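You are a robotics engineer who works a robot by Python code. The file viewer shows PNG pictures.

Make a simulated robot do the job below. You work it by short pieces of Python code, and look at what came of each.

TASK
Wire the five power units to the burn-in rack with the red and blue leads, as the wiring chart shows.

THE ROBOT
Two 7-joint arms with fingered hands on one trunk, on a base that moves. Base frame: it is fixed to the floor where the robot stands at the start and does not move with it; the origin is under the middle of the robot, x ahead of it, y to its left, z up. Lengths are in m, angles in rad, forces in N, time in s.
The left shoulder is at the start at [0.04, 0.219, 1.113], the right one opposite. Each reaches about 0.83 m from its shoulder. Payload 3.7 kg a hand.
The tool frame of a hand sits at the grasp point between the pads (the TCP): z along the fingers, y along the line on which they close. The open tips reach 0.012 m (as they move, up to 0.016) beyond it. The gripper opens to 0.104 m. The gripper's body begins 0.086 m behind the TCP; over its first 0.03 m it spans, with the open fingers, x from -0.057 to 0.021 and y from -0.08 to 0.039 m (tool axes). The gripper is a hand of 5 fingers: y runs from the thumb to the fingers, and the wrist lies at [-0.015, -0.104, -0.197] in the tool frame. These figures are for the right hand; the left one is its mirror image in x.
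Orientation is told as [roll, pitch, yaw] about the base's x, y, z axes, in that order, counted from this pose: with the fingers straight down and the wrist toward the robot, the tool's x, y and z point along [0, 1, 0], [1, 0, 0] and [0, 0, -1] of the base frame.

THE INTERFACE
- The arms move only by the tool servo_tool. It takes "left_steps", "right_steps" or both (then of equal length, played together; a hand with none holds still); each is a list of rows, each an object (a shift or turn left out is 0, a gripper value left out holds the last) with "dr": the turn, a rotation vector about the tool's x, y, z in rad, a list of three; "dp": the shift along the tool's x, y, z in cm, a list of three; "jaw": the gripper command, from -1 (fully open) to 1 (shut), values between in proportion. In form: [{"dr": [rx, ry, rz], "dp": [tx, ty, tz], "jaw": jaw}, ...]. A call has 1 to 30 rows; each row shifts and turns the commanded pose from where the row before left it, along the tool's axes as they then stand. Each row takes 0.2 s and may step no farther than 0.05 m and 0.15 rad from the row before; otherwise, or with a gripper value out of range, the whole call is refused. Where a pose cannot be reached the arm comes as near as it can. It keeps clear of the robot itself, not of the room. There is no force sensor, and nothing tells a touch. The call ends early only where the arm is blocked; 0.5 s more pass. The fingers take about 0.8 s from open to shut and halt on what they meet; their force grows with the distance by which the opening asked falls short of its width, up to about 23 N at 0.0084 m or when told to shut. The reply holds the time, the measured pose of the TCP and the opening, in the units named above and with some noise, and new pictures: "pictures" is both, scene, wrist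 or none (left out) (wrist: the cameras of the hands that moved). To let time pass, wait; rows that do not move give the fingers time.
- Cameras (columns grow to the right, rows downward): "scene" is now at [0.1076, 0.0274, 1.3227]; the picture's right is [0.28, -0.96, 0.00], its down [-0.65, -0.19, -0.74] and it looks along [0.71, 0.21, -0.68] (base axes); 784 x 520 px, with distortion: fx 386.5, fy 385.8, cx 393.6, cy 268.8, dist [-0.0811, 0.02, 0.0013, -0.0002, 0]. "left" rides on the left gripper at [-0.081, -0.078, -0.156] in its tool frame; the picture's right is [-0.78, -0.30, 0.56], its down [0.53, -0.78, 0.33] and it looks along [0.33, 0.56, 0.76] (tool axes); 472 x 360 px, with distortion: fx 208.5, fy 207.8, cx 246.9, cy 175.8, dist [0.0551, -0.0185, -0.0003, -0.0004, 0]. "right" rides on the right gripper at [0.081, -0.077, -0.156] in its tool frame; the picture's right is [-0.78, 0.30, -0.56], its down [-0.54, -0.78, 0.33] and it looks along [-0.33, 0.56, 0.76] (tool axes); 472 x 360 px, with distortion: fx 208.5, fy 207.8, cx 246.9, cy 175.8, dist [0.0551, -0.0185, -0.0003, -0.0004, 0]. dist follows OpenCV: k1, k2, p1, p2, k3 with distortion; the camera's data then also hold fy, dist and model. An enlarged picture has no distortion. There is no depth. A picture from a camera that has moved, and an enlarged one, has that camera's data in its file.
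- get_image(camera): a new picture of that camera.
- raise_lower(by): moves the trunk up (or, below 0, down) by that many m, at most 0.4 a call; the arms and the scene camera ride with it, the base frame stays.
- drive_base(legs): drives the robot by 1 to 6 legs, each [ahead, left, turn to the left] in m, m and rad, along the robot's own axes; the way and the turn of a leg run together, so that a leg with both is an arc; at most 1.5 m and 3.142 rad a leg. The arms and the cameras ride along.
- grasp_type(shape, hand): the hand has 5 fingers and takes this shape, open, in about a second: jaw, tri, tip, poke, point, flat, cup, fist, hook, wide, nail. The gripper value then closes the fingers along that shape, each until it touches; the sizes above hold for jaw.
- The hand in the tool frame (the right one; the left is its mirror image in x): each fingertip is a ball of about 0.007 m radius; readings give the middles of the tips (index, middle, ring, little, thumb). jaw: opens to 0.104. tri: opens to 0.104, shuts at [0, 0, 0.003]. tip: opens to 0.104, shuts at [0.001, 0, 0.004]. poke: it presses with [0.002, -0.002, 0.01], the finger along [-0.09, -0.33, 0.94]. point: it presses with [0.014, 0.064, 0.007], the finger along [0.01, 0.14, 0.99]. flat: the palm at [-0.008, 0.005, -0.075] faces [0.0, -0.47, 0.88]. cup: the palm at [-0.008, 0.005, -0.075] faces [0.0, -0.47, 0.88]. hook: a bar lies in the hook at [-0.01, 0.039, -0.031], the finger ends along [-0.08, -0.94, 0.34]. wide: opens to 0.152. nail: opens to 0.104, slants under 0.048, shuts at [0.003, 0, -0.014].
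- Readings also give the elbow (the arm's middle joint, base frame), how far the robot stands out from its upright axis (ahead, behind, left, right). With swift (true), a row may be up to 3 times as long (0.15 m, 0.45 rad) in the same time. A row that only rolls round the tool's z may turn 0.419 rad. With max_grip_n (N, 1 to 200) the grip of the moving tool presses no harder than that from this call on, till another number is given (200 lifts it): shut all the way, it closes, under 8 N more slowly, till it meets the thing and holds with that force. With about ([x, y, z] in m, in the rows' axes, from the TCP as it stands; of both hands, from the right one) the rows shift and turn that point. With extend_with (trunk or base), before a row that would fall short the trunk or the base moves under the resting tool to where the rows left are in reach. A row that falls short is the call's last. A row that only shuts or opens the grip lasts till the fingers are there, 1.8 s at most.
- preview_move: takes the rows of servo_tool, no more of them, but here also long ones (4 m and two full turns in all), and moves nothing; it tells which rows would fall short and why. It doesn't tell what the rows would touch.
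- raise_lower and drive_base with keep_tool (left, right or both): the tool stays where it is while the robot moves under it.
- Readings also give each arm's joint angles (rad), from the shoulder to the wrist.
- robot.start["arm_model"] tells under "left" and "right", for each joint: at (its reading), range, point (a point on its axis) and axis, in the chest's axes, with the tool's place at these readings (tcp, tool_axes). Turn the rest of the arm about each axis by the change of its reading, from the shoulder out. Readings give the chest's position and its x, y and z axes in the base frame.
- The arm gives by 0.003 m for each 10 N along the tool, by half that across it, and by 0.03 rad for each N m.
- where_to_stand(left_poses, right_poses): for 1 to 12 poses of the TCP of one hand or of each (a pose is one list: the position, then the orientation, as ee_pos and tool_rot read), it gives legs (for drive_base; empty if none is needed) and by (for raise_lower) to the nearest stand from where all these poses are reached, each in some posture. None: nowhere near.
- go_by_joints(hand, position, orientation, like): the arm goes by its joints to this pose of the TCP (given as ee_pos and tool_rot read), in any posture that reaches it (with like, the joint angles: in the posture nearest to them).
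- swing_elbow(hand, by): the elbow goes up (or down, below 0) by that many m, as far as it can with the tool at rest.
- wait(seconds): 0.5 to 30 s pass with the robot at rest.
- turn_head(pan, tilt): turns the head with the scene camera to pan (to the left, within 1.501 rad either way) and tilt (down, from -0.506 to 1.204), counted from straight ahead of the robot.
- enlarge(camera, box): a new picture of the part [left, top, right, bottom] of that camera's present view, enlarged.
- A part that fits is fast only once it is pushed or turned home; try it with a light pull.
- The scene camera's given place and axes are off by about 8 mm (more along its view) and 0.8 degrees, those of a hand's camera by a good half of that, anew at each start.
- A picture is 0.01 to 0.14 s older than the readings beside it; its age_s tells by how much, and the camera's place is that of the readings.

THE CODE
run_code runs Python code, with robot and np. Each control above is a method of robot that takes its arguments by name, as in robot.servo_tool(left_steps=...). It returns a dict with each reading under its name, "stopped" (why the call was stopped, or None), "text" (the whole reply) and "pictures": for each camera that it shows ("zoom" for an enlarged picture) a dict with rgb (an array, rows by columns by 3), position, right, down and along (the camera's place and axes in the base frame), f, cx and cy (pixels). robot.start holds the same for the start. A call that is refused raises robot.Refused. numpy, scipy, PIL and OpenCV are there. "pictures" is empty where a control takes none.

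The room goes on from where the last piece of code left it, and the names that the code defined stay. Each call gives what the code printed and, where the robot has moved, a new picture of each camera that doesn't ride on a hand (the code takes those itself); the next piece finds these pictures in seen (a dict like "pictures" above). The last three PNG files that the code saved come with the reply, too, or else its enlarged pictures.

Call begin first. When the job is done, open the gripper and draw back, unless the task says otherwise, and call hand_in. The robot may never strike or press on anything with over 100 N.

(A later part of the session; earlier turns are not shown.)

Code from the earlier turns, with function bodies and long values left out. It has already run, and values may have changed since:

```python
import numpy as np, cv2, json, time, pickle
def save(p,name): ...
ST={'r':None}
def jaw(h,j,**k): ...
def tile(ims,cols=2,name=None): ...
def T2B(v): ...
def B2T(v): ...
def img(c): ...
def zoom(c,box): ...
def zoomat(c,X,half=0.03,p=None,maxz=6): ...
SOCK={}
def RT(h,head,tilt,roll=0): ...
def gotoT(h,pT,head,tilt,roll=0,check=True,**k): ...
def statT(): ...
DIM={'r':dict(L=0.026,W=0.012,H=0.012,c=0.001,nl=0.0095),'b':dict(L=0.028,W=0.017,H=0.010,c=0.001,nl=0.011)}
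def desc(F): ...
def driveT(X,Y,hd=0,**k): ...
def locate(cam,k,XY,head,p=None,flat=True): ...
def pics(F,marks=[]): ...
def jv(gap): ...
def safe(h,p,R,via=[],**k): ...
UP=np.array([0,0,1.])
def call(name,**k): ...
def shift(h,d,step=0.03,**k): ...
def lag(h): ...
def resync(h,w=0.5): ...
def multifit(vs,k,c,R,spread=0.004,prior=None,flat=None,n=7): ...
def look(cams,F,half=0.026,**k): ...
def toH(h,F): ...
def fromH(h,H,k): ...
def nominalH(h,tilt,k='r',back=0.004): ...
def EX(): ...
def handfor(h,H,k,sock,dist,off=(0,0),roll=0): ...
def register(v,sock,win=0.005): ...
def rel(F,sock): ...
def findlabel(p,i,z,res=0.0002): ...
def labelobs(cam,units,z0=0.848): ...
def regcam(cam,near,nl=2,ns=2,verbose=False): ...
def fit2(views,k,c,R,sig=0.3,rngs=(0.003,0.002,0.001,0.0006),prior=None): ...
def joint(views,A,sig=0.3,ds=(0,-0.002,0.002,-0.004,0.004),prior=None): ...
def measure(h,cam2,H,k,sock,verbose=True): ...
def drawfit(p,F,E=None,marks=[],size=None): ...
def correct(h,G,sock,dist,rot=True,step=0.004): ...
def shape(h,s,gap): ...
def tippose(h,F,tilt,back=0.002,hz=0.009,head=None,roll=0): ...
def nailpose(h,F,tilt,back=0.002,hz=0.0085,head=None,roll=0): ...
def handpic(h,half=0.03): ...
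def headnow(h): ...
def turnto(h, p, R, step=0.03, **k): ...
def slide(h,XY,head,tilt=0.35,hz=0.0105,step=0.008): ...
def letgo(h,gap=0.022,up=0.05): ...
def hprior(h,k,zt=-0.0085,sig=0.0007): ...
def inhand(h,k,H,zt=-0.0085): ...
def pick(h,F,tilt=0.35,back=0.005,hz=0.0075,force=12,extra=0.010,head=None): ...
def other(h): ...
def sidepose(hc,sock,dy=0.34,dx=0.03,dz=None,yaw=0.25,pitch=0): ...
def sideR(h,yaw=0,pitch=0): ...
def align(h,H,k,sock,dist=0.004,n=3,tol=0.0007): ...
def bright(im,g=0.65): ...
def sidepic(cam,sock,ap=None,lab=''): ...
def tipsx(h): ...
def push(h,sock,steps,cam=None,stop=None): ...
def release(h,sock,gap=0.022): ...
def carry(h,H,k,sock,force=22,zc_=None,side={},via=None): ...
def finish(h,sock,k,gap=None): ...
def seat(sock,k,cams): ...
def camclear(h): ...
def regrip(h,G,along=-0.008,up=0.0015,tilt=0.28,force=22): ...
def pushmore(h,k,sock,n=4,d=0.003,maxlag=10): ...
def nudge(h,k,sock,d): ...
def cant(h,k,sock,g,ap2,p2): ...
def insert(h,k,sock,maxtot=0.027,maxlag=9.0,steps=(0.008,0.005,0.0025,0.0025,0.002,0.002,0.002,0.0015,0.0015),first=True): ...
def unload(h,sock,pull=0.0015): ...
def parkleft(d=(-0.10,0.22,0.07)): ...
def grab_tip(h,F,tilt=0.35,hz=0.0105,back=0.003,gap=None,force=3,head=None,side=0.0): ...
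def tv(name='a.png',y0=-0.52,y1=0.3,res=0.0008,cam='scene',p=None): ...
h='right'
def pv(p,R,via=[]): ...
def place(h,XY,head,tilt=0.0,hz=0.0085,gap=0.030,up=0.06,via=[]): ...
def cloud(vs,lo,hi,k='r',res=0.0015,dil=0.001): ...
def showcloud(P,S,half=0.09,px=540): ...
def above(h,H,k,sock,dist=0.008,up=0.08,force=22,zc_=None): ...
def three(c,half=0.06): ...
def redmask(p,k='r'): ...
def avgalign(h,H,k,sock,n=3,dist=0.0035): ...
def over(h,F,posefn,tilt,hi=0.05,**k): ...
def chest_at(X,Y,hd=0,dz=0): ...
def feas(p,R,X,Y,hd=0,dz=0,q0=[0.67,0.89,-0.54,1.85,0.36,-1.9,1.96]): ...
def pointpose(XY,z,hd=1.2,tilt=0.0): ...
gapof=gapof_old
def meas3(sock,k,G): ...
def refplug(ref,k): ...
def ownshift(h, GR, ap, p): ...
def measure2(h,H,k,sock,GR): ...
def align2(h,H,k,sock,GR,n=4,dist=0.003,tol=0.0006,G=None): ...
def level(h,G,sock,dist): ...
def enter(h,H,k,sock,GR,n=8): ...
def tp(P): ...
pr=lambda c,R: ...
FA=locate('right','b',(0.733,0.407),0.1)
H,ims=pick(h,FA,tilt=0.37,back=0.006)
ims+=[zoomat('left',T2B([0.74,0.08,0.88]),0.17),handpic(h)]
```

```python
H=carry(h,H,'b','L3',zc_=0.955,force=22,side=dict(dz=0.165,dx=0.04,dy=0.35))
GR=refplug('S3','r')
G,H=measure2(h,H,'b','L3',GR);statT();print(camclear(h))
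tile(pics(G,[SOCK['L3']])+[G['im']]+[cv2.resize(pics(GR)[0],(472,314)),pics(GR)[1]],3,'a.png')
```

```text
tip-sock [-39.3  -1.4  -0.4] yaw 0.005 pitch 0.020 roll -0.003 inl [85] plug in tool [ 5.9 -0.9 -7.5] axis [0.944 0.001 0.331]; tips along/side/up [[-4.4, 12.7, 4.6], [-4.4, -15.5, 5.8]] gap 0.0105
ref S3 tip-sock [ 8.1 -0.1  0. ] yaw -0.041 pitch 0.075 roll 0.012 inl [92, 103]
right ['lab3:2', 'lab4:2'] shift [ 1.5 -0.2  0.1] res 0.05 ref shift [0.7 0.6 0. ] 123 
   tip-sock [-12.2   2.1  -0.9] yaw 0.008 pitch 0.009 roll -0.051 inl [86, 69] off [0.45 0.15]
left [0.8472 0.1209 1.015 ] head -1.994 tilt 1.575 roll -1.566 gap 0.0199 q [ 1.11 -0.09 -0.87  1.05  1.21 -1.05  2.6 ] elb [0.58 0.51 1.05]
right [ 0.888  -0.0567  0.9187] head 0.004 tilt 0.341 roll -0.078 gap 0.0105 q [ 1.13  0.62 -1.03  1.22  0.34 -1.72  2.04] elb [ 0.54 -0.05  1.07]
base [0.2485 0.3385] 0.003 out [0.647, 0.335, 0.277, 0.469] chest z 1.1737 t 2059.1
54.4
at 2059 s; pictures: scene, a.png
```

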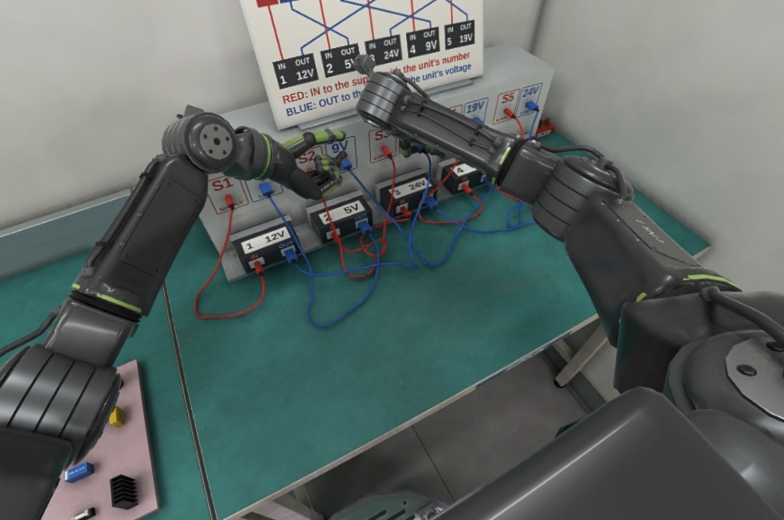

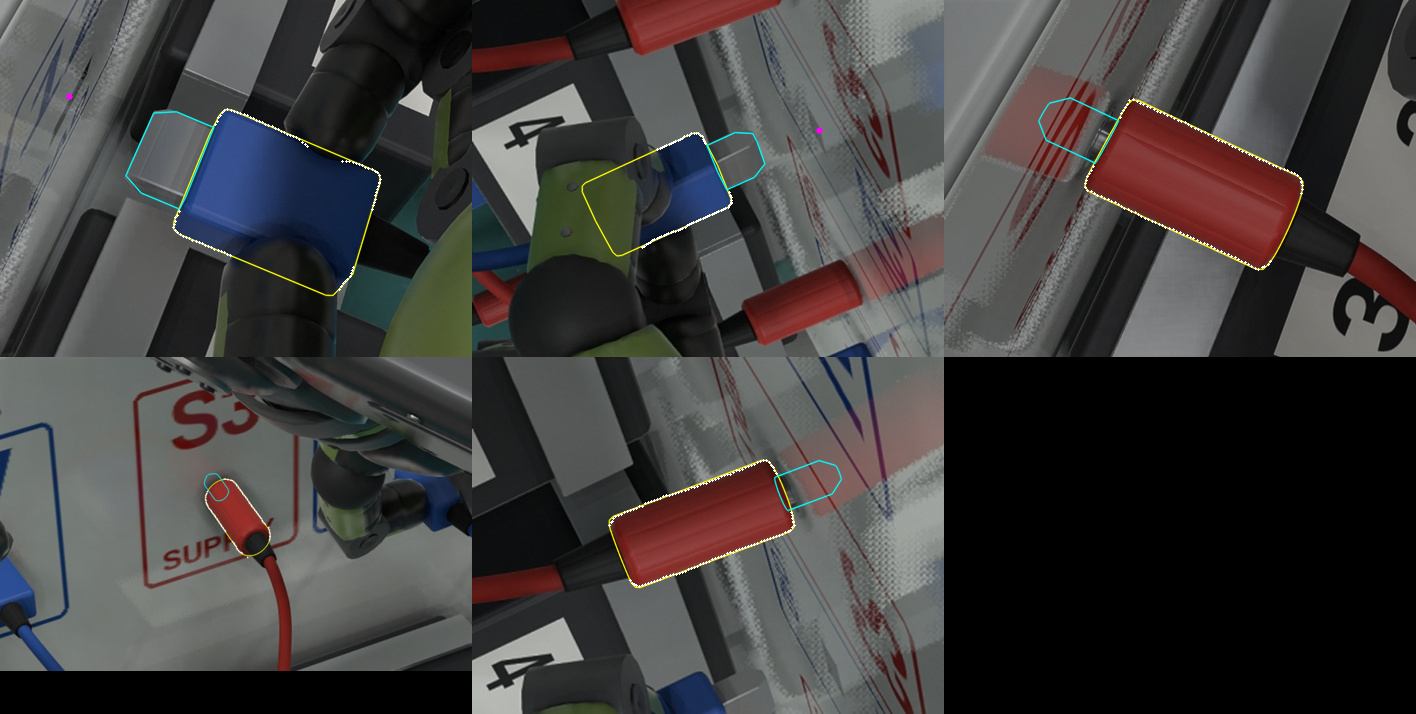

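```python
level(h,G,'L3',0.004);resync(h,0.5)
ok,G,H=enter(h,H,'b','L3',GR);print(ok,lag(h))
ap,sh,p,i=regcam('left',SOCK['L3'],nl=1,ns=0);im=sidepic('left','L3',ap);print(gapof(im,'b'),tipsx(h))
ims=pics(G,[SOCK['L3']])+[im]
if ok:
    ok,ims2=insert(h,'b','L3',steps=(0.004,0.0025,0.0025,0.002,0.002,0.002,0.0015,0.0015),first=False,maxtot=0.018);print(ok);ims+=ims2[-2:]+[handpic(h)]
tile(ims,3,'a.png')
```

```text
right ['lab3:2', 'lab4:1'] shift [ 0.5 -0.  -0.2] res 0.04 ref shift [0.7 0.1 0. ] 118 
   tip-sock [-3.4 -0.7 -1. ] yaw 0.001 pitch -0.012 roll -0.009 inl [82, 60] off [0.36 0.33]
right ['lab3:2', 'lab4:1'] shift [-0.  0. -0.] res 0.06 ref shift [0.6 0.2 0. ] 115 
   tip-sock [-1.1 -0.1  0.4] yaw -0.001 pitch -0.015 roll -0.002 inl [85, 59] off [0.25 0.11]
right ['lab3:2', 'lab4:1'] shift [ 0.6  0.  -0.1] res 0.08 ref shift [ 0.6 -0.4  0. ] 110 
   tip-sock [ 1.9  0.6 -0.3] yaw 0.004 pitch -0.014 roll 0.002 inl [85, 60] off [0.28 0.19]
True [ 1.3 -1.   2.1  1.1  0.   1.1]
6.0 [[3.3, 11.8, -13.3], [3.7, -16.4, -14.4]]
tot 4.0 lag [2.5 0.9 0. ] gap 4.875 f 0.0106 yaw 0.091 pitch -0.001 inl [62, 81]
tot 6.5 lag [2.  3.1 0.4] gap 4.0 f 0.0108 yaw 0.076 pitch 0.005 inl [59, 77]
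tot 9.0 lag [2.1 1.8 1.6] gap 0.125 f 0.0108 
tot 11.0 lag [2.8 1.6 1.4] gap -0.5 f 0.0108 
True
at 2067 s; pictures: scene, a.png
```

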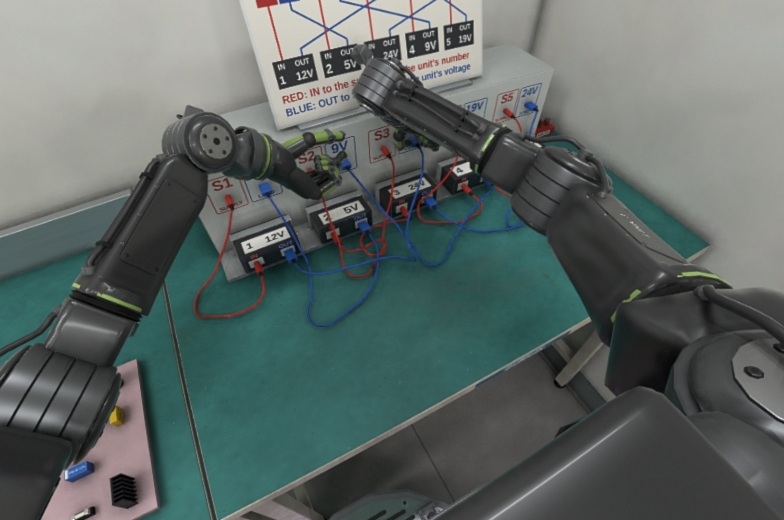

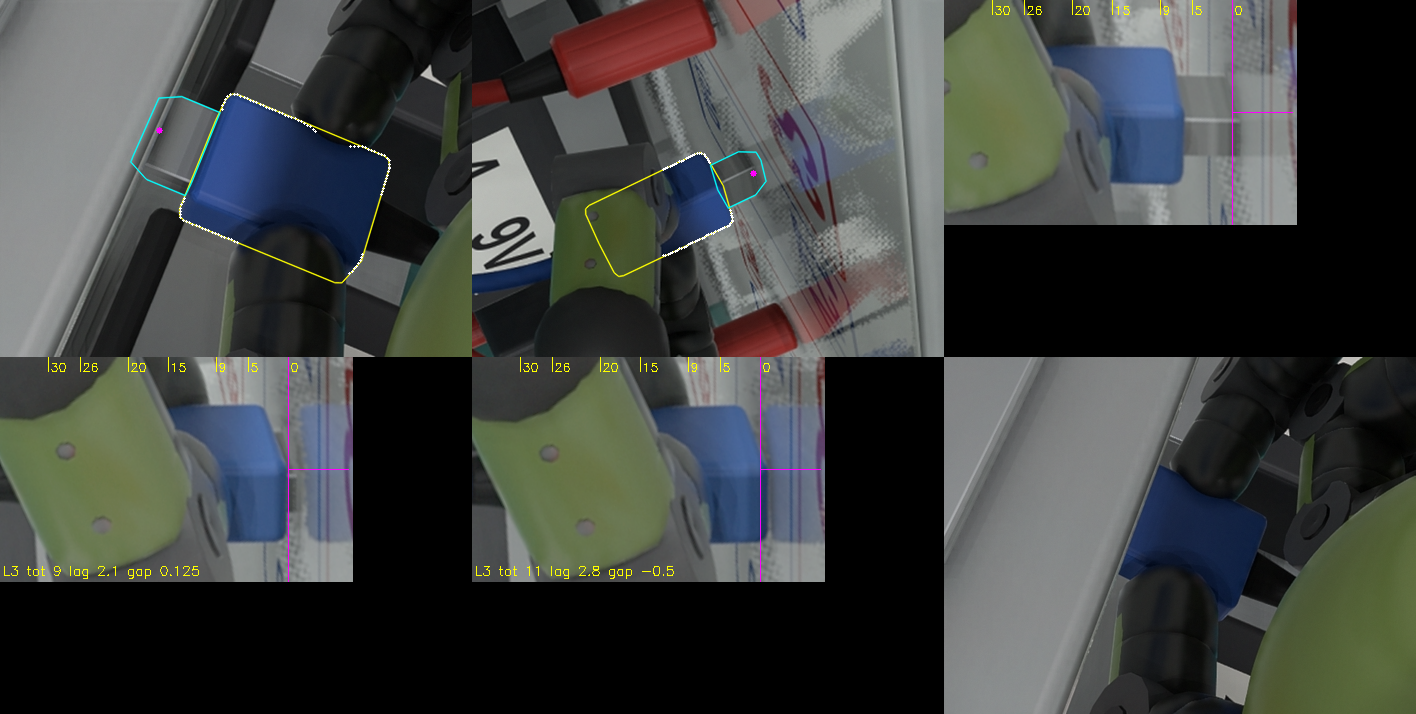

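```python
shift(h,T2B([0.0015,0,0]));call('wait',seconds=0.5);print(lag(h))
ims=finish(h,'L3','b',gap=0.024)
shift(h,T2B([-0.01,0,0.005]))
safe('left',*sidepose('left','S3',dz=0.165,dx=0.04,dy=0.36))
shift(h,T2B([0,0.05,0]));call('wait',seconds=0.5)
GS=seat('S3','r',['left','right']);tile(ims+pics(GS),2,'a.png')
```

```text
[ 4.1  2.4  0.7  0.1 -3.   4.1]
pull [-1.2  0.6 -0.1]
open 0.0242
L3 front gap mm -0.05 tip-sock [ 9.   0.2 -0.2] yaw -0.024 pitch -0.012 roll -0.009 inl [126, 134]
S3 front gap mm 1.03 tip-sock [ 7.9 -0.8 -0.2] yaw -0.038 pitch 0.070 roll -0.044 inl [95, 118]
at 2078 s; pictures: scene, a.png
```

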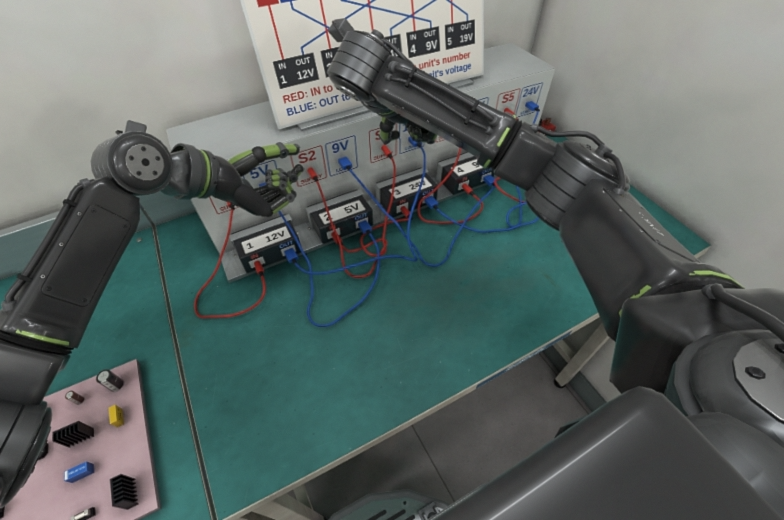

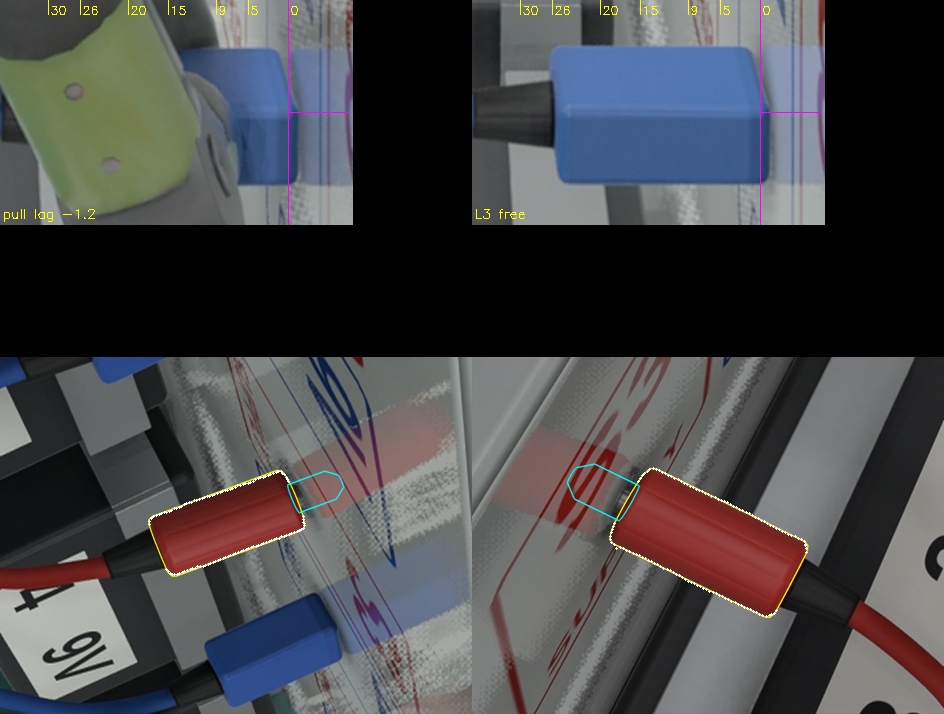

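```python
src='''
def hover(h,G,tilt=0.33,up=0.022):
    k=G['k'];c=B2T(G['c']);R=RT(h,0,tilt)
    shape(h,'tip',DIM[k]['W']+0.011)
    tp=lambda P:T2B(P)-R@np.array([0.001,0,0.0038])
    safe(h,tp([c[0]-0.02,c[1],c[2]+up+0.015]),R,step=0.012);safe(h,tp([c[0]-0.006,c[1],c[2]+up]),R,step=0.008);call('wait',seconds=0.5);resync(h,0.6)
    A=look([h],G,spread=0.002,n=3,prior=lambda cc,RR:np.repeat([(cc[2]-c[2])*1000],20)*0.2);print(desc(A),'cam',camclear(h));return A,R,tp
def press(h,G,A,R,tp,sock,steps=(0.002,0.002,0.0015),dz=0.0005,force=16):
    k=G['k'];a=B2T(A['c']);ax=B2T(G['R'][:,0]);g=a-ax*0.0055
    safe(h,tp([g[0],g[1],g[2]+dz]),R,step=0.005);call('wait',seconds=0.5);resync(h,0.5)
    jaw(h,1,max_grip_n=6);call('wait',seconds=0.5);jaw(h,1,max_grip_n=force);r=call('wait',seconds=0.5);print('gap',r[h+'_finger_gap'],lag(h)[:3]);ims=[handpic(h)]
    for i,d in enumerate(steps):
        shift(h,T2B([d,ax[1]*0.018*(i==0),ax[2]*0.018*(i==0)]));call('wait',seconds=0.5);print(lag(h)[:3])
    ap,sh,p,i=regcam('left',SOCK[sock],nl=1,ns=0);ims.append(sidepic('left',sock,ap))
    jaw(h,jv(DIM[k]['W']+0.011),max_grip_n=12);call('wait',seconds=0.5)
    shift(h,T2B([-0.006,0,0.02]),step=0.005);shift(h,T2B([-0.028,0,0.02]),step=0.01);call('wait',seconds=0.5);resync(h,0.8)
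    G2=seat(sock,k,['left','right']);return G2,ims+pics(G2)
'''
open('lib32.py','w').write(src);exec(src)
shift(h,T2B([-0.02,0,0.02]))
A,Rr,tp=hover(h,GS)
GS2,ims=press(h,GS,A,Rr,tp,'S3')
tile(ims,2,'a.png')
```

```text
c [0.9115 0.0088 0.9267] head -0.062 pitch(up) 0.019 roll -0.042 inl [90] rms [0.105] cam 46.3
gap 0.0043 [ 0.1  0.4 -0.4]
[1.8 0.7 2.2]
[ 2.7 -0.7  0.4]
[3.  0.6 1.7]
S3 front gap mm -0.13 tip-sock [ 9.1 -0.4 -0. ] yaw 0.002 pitch 0.017 roll -0.010 inl [106, 117]
at 2099 s; pictures: scene, a.png
```

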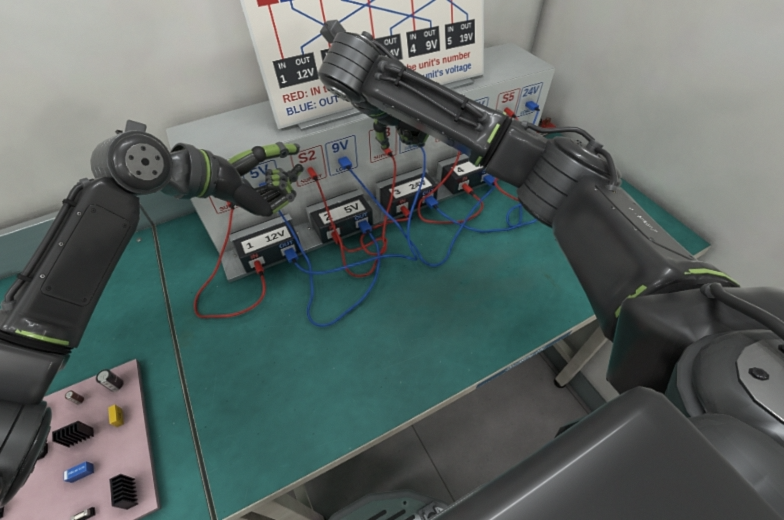

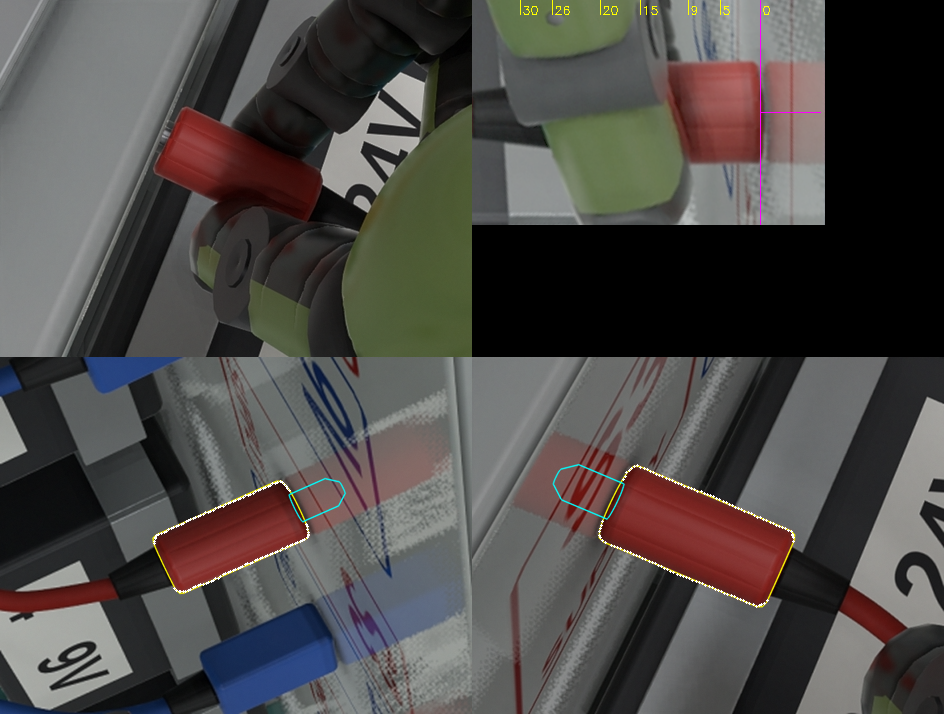

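```python
src='''
RES={}
def survey(n):
    Y=B2T(SOCK[f'I{n}'])[1]-0.03;ims=[]
    safe(h,T2B([0.815,Y-0.085,0.985]),RT(h,0.0,0.3),step=0.025)
    safe('left',*sidepose('left',f'I{n}',dz=0.275,dy=0.36,dx=0.03));call('wait',seconds=0.5)
    for s,k in((f'I{n}','r'),(f'O{n}','b'),(f'S{n}','r'),(f'L{n}','b')):
        G=seat(s,k,['right','left']);RES[s]=G
        for im in pics(G):
            im=cv2.resize(im,(314,240),interpolation=cv2.INTER_AREA);cv2.putText(im,s,(4,20),0,0.6,(255,255,0),2);ims.append(im)
    return ims
'''
open('lib33.py','w').write(src);exec(src)
shift(h,T2B([-0.03,0,0.02]))
ims=survey(3);tile(ims,4,'a.png')
parkleft((-0.05,0.08,0.02));driveT(0.245,0.20)
ims=survey(4);tile(ims,4,'b.png')
driveT(0.245,0.12)
ims=survey(5);tile(ims,4,'c.png');statT()
```

```text
I3 front gap mm 0.10 tip-sock [ 8.9 -0.6 -0.7] yaw 0.016 pitch 0.014 roll -0.008 inl [120, 96]
O3 front gap mm 0.08 tip-sock [ 8.9 -0.8 -0.3] yaw 0.009 pitch 0.021 roll 0.007 inl [111, 61]
S3 front gap mm -0.24 tip-sock [ 9.2 -0.6 -0.7] yaw 0.002 pitch 0.025 roll -0.022 inl [133, 112]
L3 front gap mm 0.16 tip-sock [ 8.8 -0.6 -0.8] yaw -0.029 pitch -0.012 roll -0.005 inl [136, 128]
!! goto err left [-0.0006  0.0009 -0.0028] [ 0.0002  0.0018 -0.0013]
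I4 front gap mm 0.04 tip-sock [ 9.   0.6 -0.3] yaw 0.005 pitch 0.029 roll 0.008 inl [121, 50]
O4 front gap mm 0.36 tip-sock [ 8.6  0.7 -0.1] yaw -0.013 pitch -0.029 roll 0.012 inl [136, 120]
S4 front gap mm 0.26 tip-sock [ 8.7  0.2 -0.4] yaw -0.049 pitch 0.005 roll -0.016 inl [129, 103]
L4 front gap mm 0.24 tip-sock [ 8.8  0.4 -0.6] yaw -0.017 pitch 0.002 roll 0.036 inl [143, 126]
!! goto err right [-0.003  -0.0008 -0.0006] [-0.0023  0.0016  0.0011]
I5 front gap mm 0.05 tip-sock [ 8.9 -0.2 -0.4] yaw -0.022 pitch -0.002 roll -0.009 inl [80, 65]
O5 front gap mm 0.41 tip-sock [ 8.6  0.3 -0.2] yaw 0.026 pitch 0.033 roll 0.020 inl [135, 87]
S5 front gap mm -0.11 tip-sock [ 9.1 -0.1 -0.8] yaw -0.031 pitch 0.015 roll -0.022 inl [128, 119]
L5 front gap mm 0.25 tip-sock [ 8.7 -0.2 -0.9] yaw -0.015 pitch -0.007 roll 0.037 inl [144, 128]
left [ 0.7792 -0.1054  1.0218] head 1.767 tilt -1.571 roll -1.570 gap 0.0199 q [ 1.07 -0.02 -0.98  1.35  1.12 -1.06  2.88] elb [0.57 0.32 1.03]
right [ 0.8179 -0.4096  0.9853] head -0.002 tilt 0.301 roll -0.001 gap 0.0236 q [ 1.14  0.99 -0.88  1.35  0.56 -1.68  1.79] elb [ 0.46 -0.35  1.1 ]
base [0.2448 0.1245] -0.003 out [0.584, 0.337, 0.28, 0.577] chest z 1.1716 t 2112.7
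at 2113 s; pictures: scene, a.png, b.png, c.png
```

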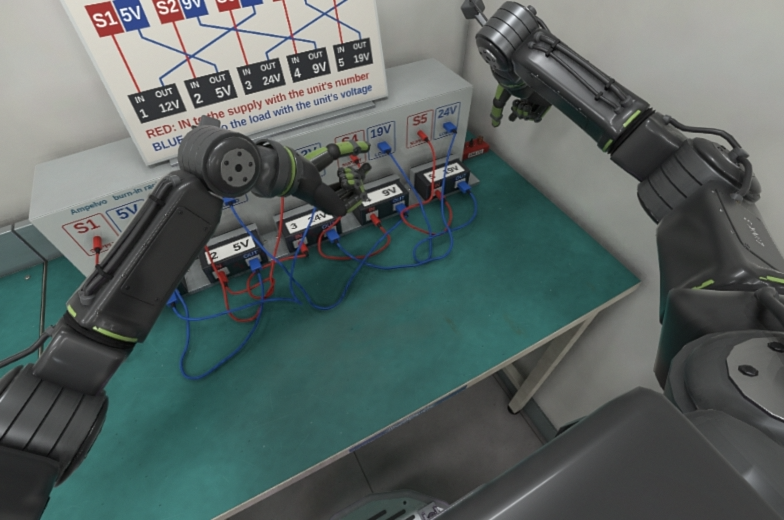

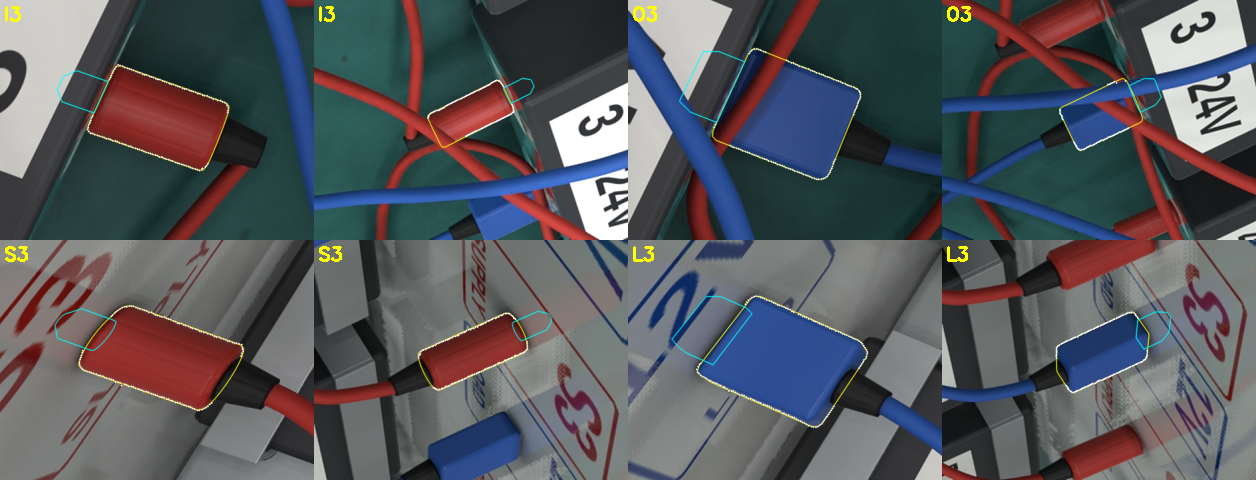

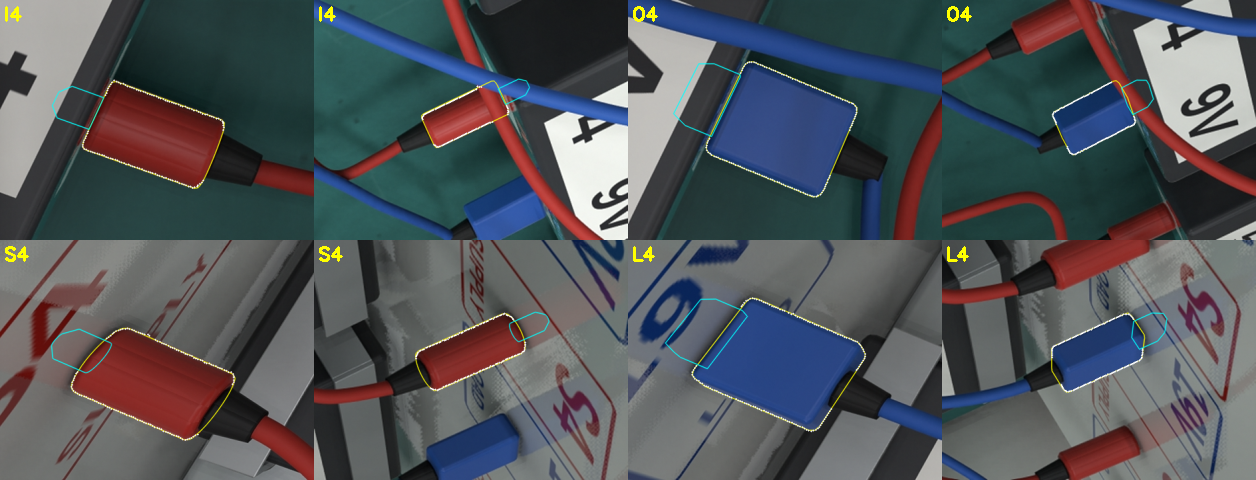

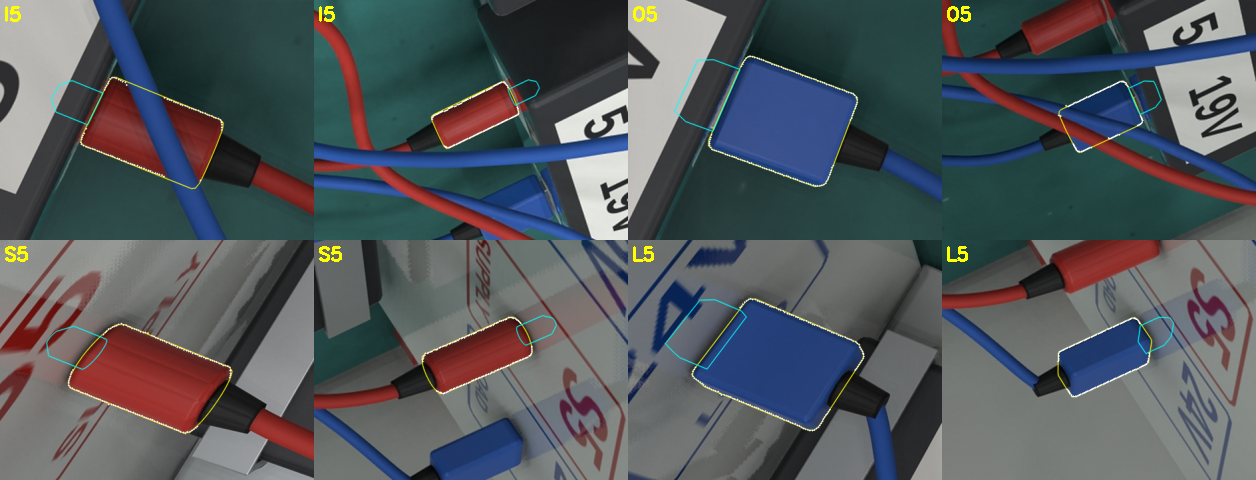

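```python
parkleft((-0.08,0.2,0.04));gotoT(h,[0.79,-0.33,1.0],0.1,0.3)
driveT(0.245,0.47)
ims=survey(2);tile(ims,4,'a.png')
parkleft((-0.05,0.08,0.02));driveT(0.24,0.62)
ims=survey(1);tile(ims,4,'b.png');statT()
```

```text
I2 front gap mm 0.49 tip-sock [8.5 0.3 0.7] yaw 0.003 pitch 0.003 roll -0.026 inl [9, 79]
O2 front gap mm 0.28 tip-sock [ 8.7 -1.4  0. ] yaw 0.006 pitch -0.034 roll 0.015 inl [129, 104]
S2 front gap mm -0.78 tip-sock [ 9.8 -1.4 -0.9] yaw -0.004 pitch 0.015 roll -0.023 inl [124, 122]
L2 front gap mm 0.00 tip-sock [ 9.  -1.6 -0.7] yaw -0.003 pitch -0.003 roll -0.001 inl [131, 128]
I1 front gap mm 0.03 tip-sock [9.  0.1 0. ] yaw -0.012 pitch -0.006 roll -0.022 inl [117, 104]
O1 front gap mm 0.47 tip-sock [ 8.5  0.4 -0. ] yaw 0.035 pitch -0.015 roll -0.010 inl [135, 129]
S1 front gap mm -0.37 tip-sock [ 9.4  0.1 -0.6] yaw -0.002 pitch 0.002 roll -0.022 inl [129, 102]
L1 front gap mm 0.07 tip-sock [ 8.9  0.2 -0.6] yaw -0.012 pitch -0.000 roll 0.009 inl [136, 129]
left [0.7797 0.4949 1.0248] head 1.062 tilt -1.570 roll -1.570 gap 0.0199 q [ 1.01  0.22 -0.89  1.55  1.24 -1.13  2.8 ] elb [0.55 0.9  1.02]
right [0.8148 0.1914 0.9844] head 0.004 tilt 0.300 roll 0.002 gap 0.0236 q [ 1.13  0.86 -0.91  1.52  0.52 -1.88  1.96] elb [0.49 0.18 1.09]
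base [0.2388 0.6236] 0.003 out [0.584, 0.335, 0.347, 0.528] chest z 1.1744 t 2127.3
at 2127 s; pictures: scene, a.png, b.png
```

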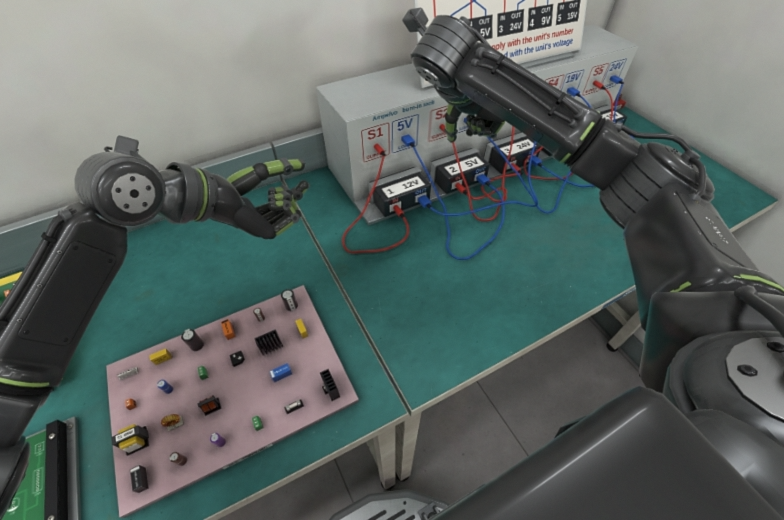

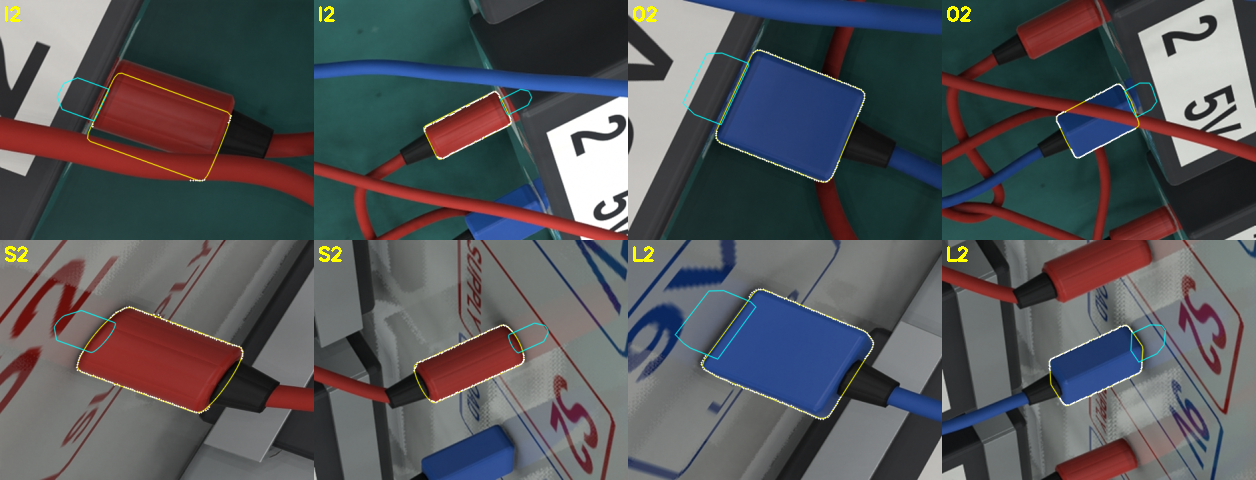

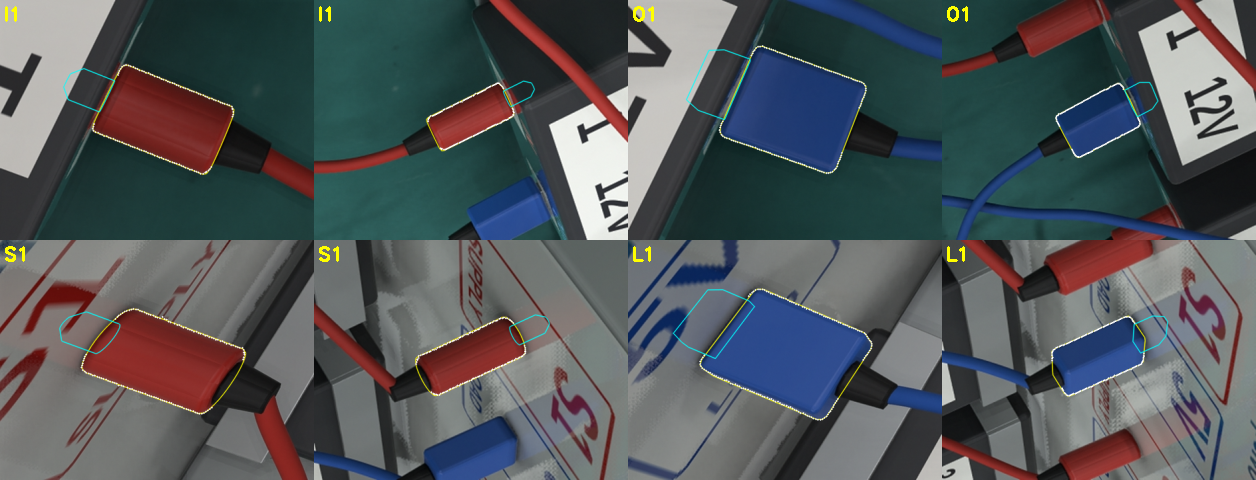

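```python
shift(h,T2B([0,-0.05,0]));call('wait',seconds=0.5)
G=seat('I2','r',['right','left']);tile(pics(G),2,'a.png')
parkleft((-0.16,0.2,0.05));gotoT(h,[0.68,0.12,1.06],0.5,0.3)
jaw(h,-1);jaw('left',-1)
driveT(0.14,0.20)
r=call('turn_head',pan=-0.25,tilt=0.55);call('wait',seconds=1.0);statT()
```

```text
I2 front gap mm 0.08 tip-sock [8.9 0.1 0.6] yaw 0.036 pitch 0.027 roll -0.000 inl [71, 63]
!! goto err left [-0.0038 -0.0003 -0.0005] [-0.0001 -0.0008 -0.0023]
!! goto err right [ 0.0029 -0.0016 -0.0009] [ 0.0009  0.002  -0.0009]
left [0.5251 0.2699 1.075 ] head 1.092 tilt -1.569 roll -1.569 gap 0.0975 q [ 0.7   0.96 -0.5   2.31  1.63 -1.19  2.89] elb [0.32 0.67 1.04]
right [ 0.5779 -0.3038  1.06  ] head 0.497 tilt 0.300 roll -0.000 gap 0.1035 q [ 0.91  1.61 -0.69  1.99  1.06 -1.43  1.56] elb [ 0.19 -0.34  1.19]
base [0.1401 0.2009] -0.004 out [0.475, 0.336, 0.549, 0.6] chest z 1.1745 t 2146.0
at 2146 s; pictures: scene, a.png
```

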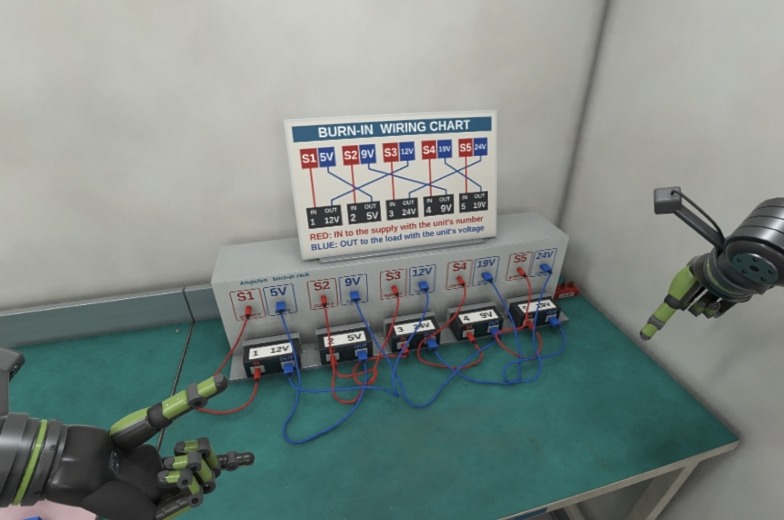

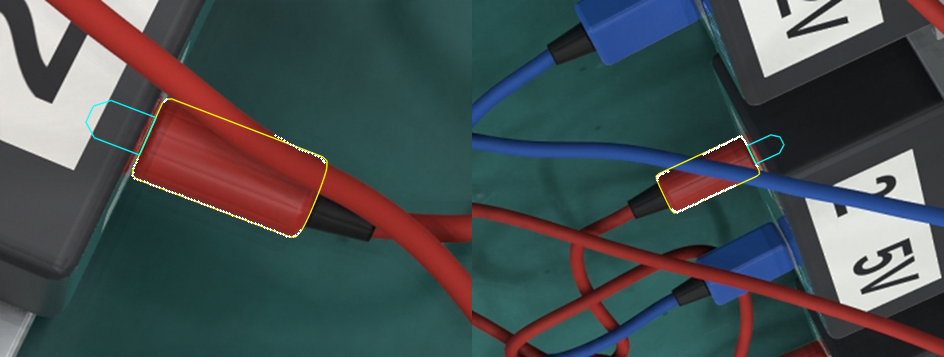

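```python
call('wait',seconds=3.0)
save(zoom('scene',[270,105,510,265]),'a.png')
save(zoom('scene',[190,265,470,450]),'b.png')
save(zoom('scene',[360,240,600,410]),'c.png')
```

```text
at 2154 s; pictures: scene, a.png, b.png, c.png
```

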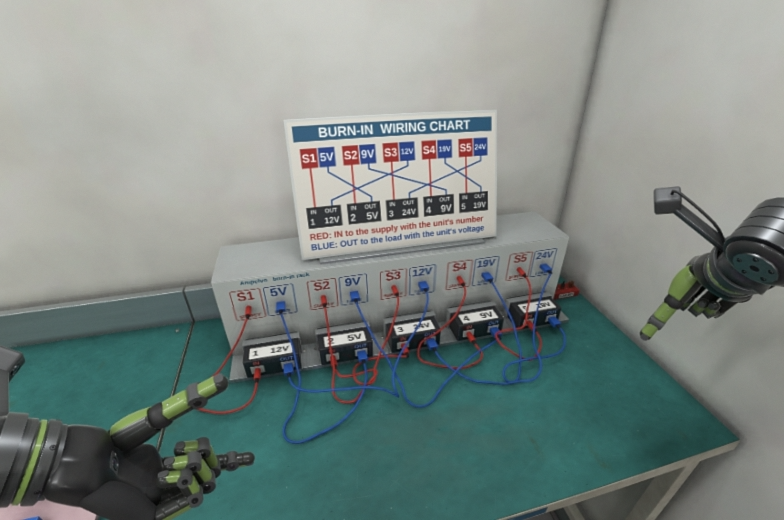

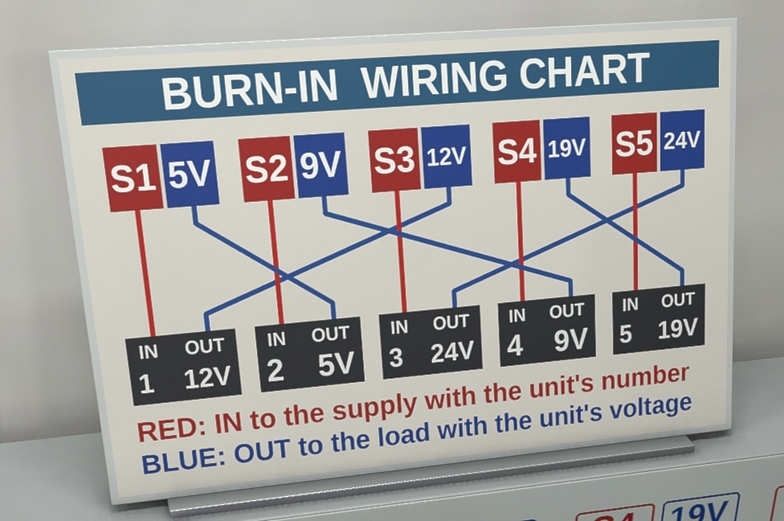

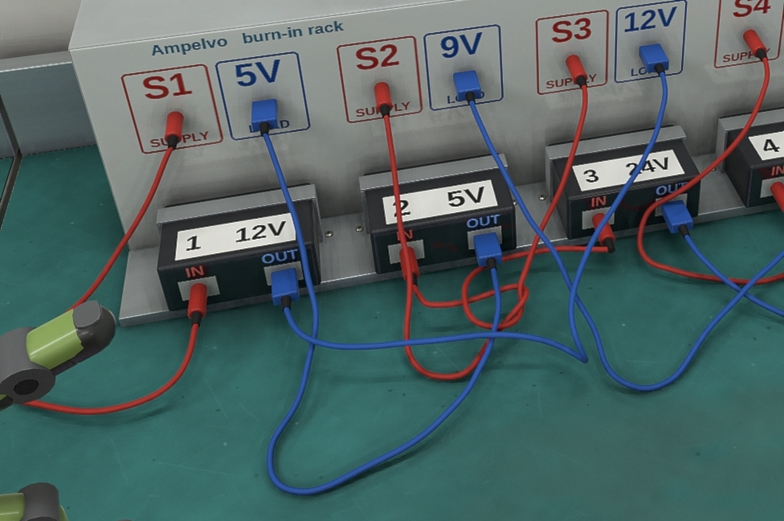

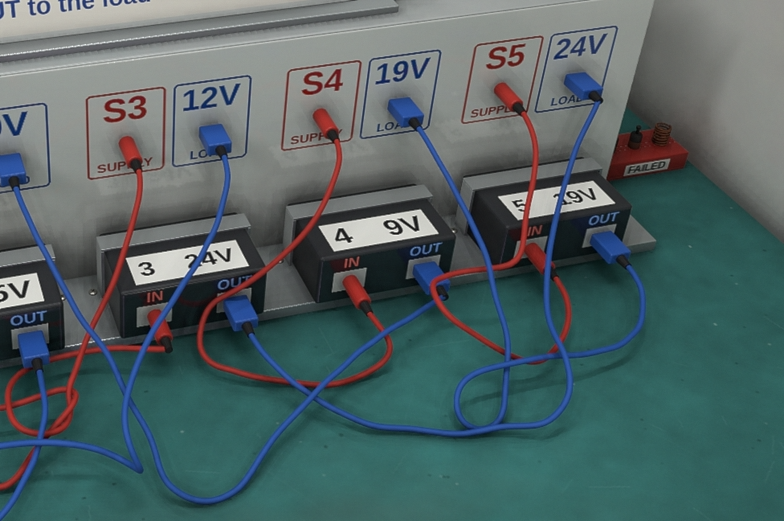

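Request:
hand_in()

```text
Handed in.
```

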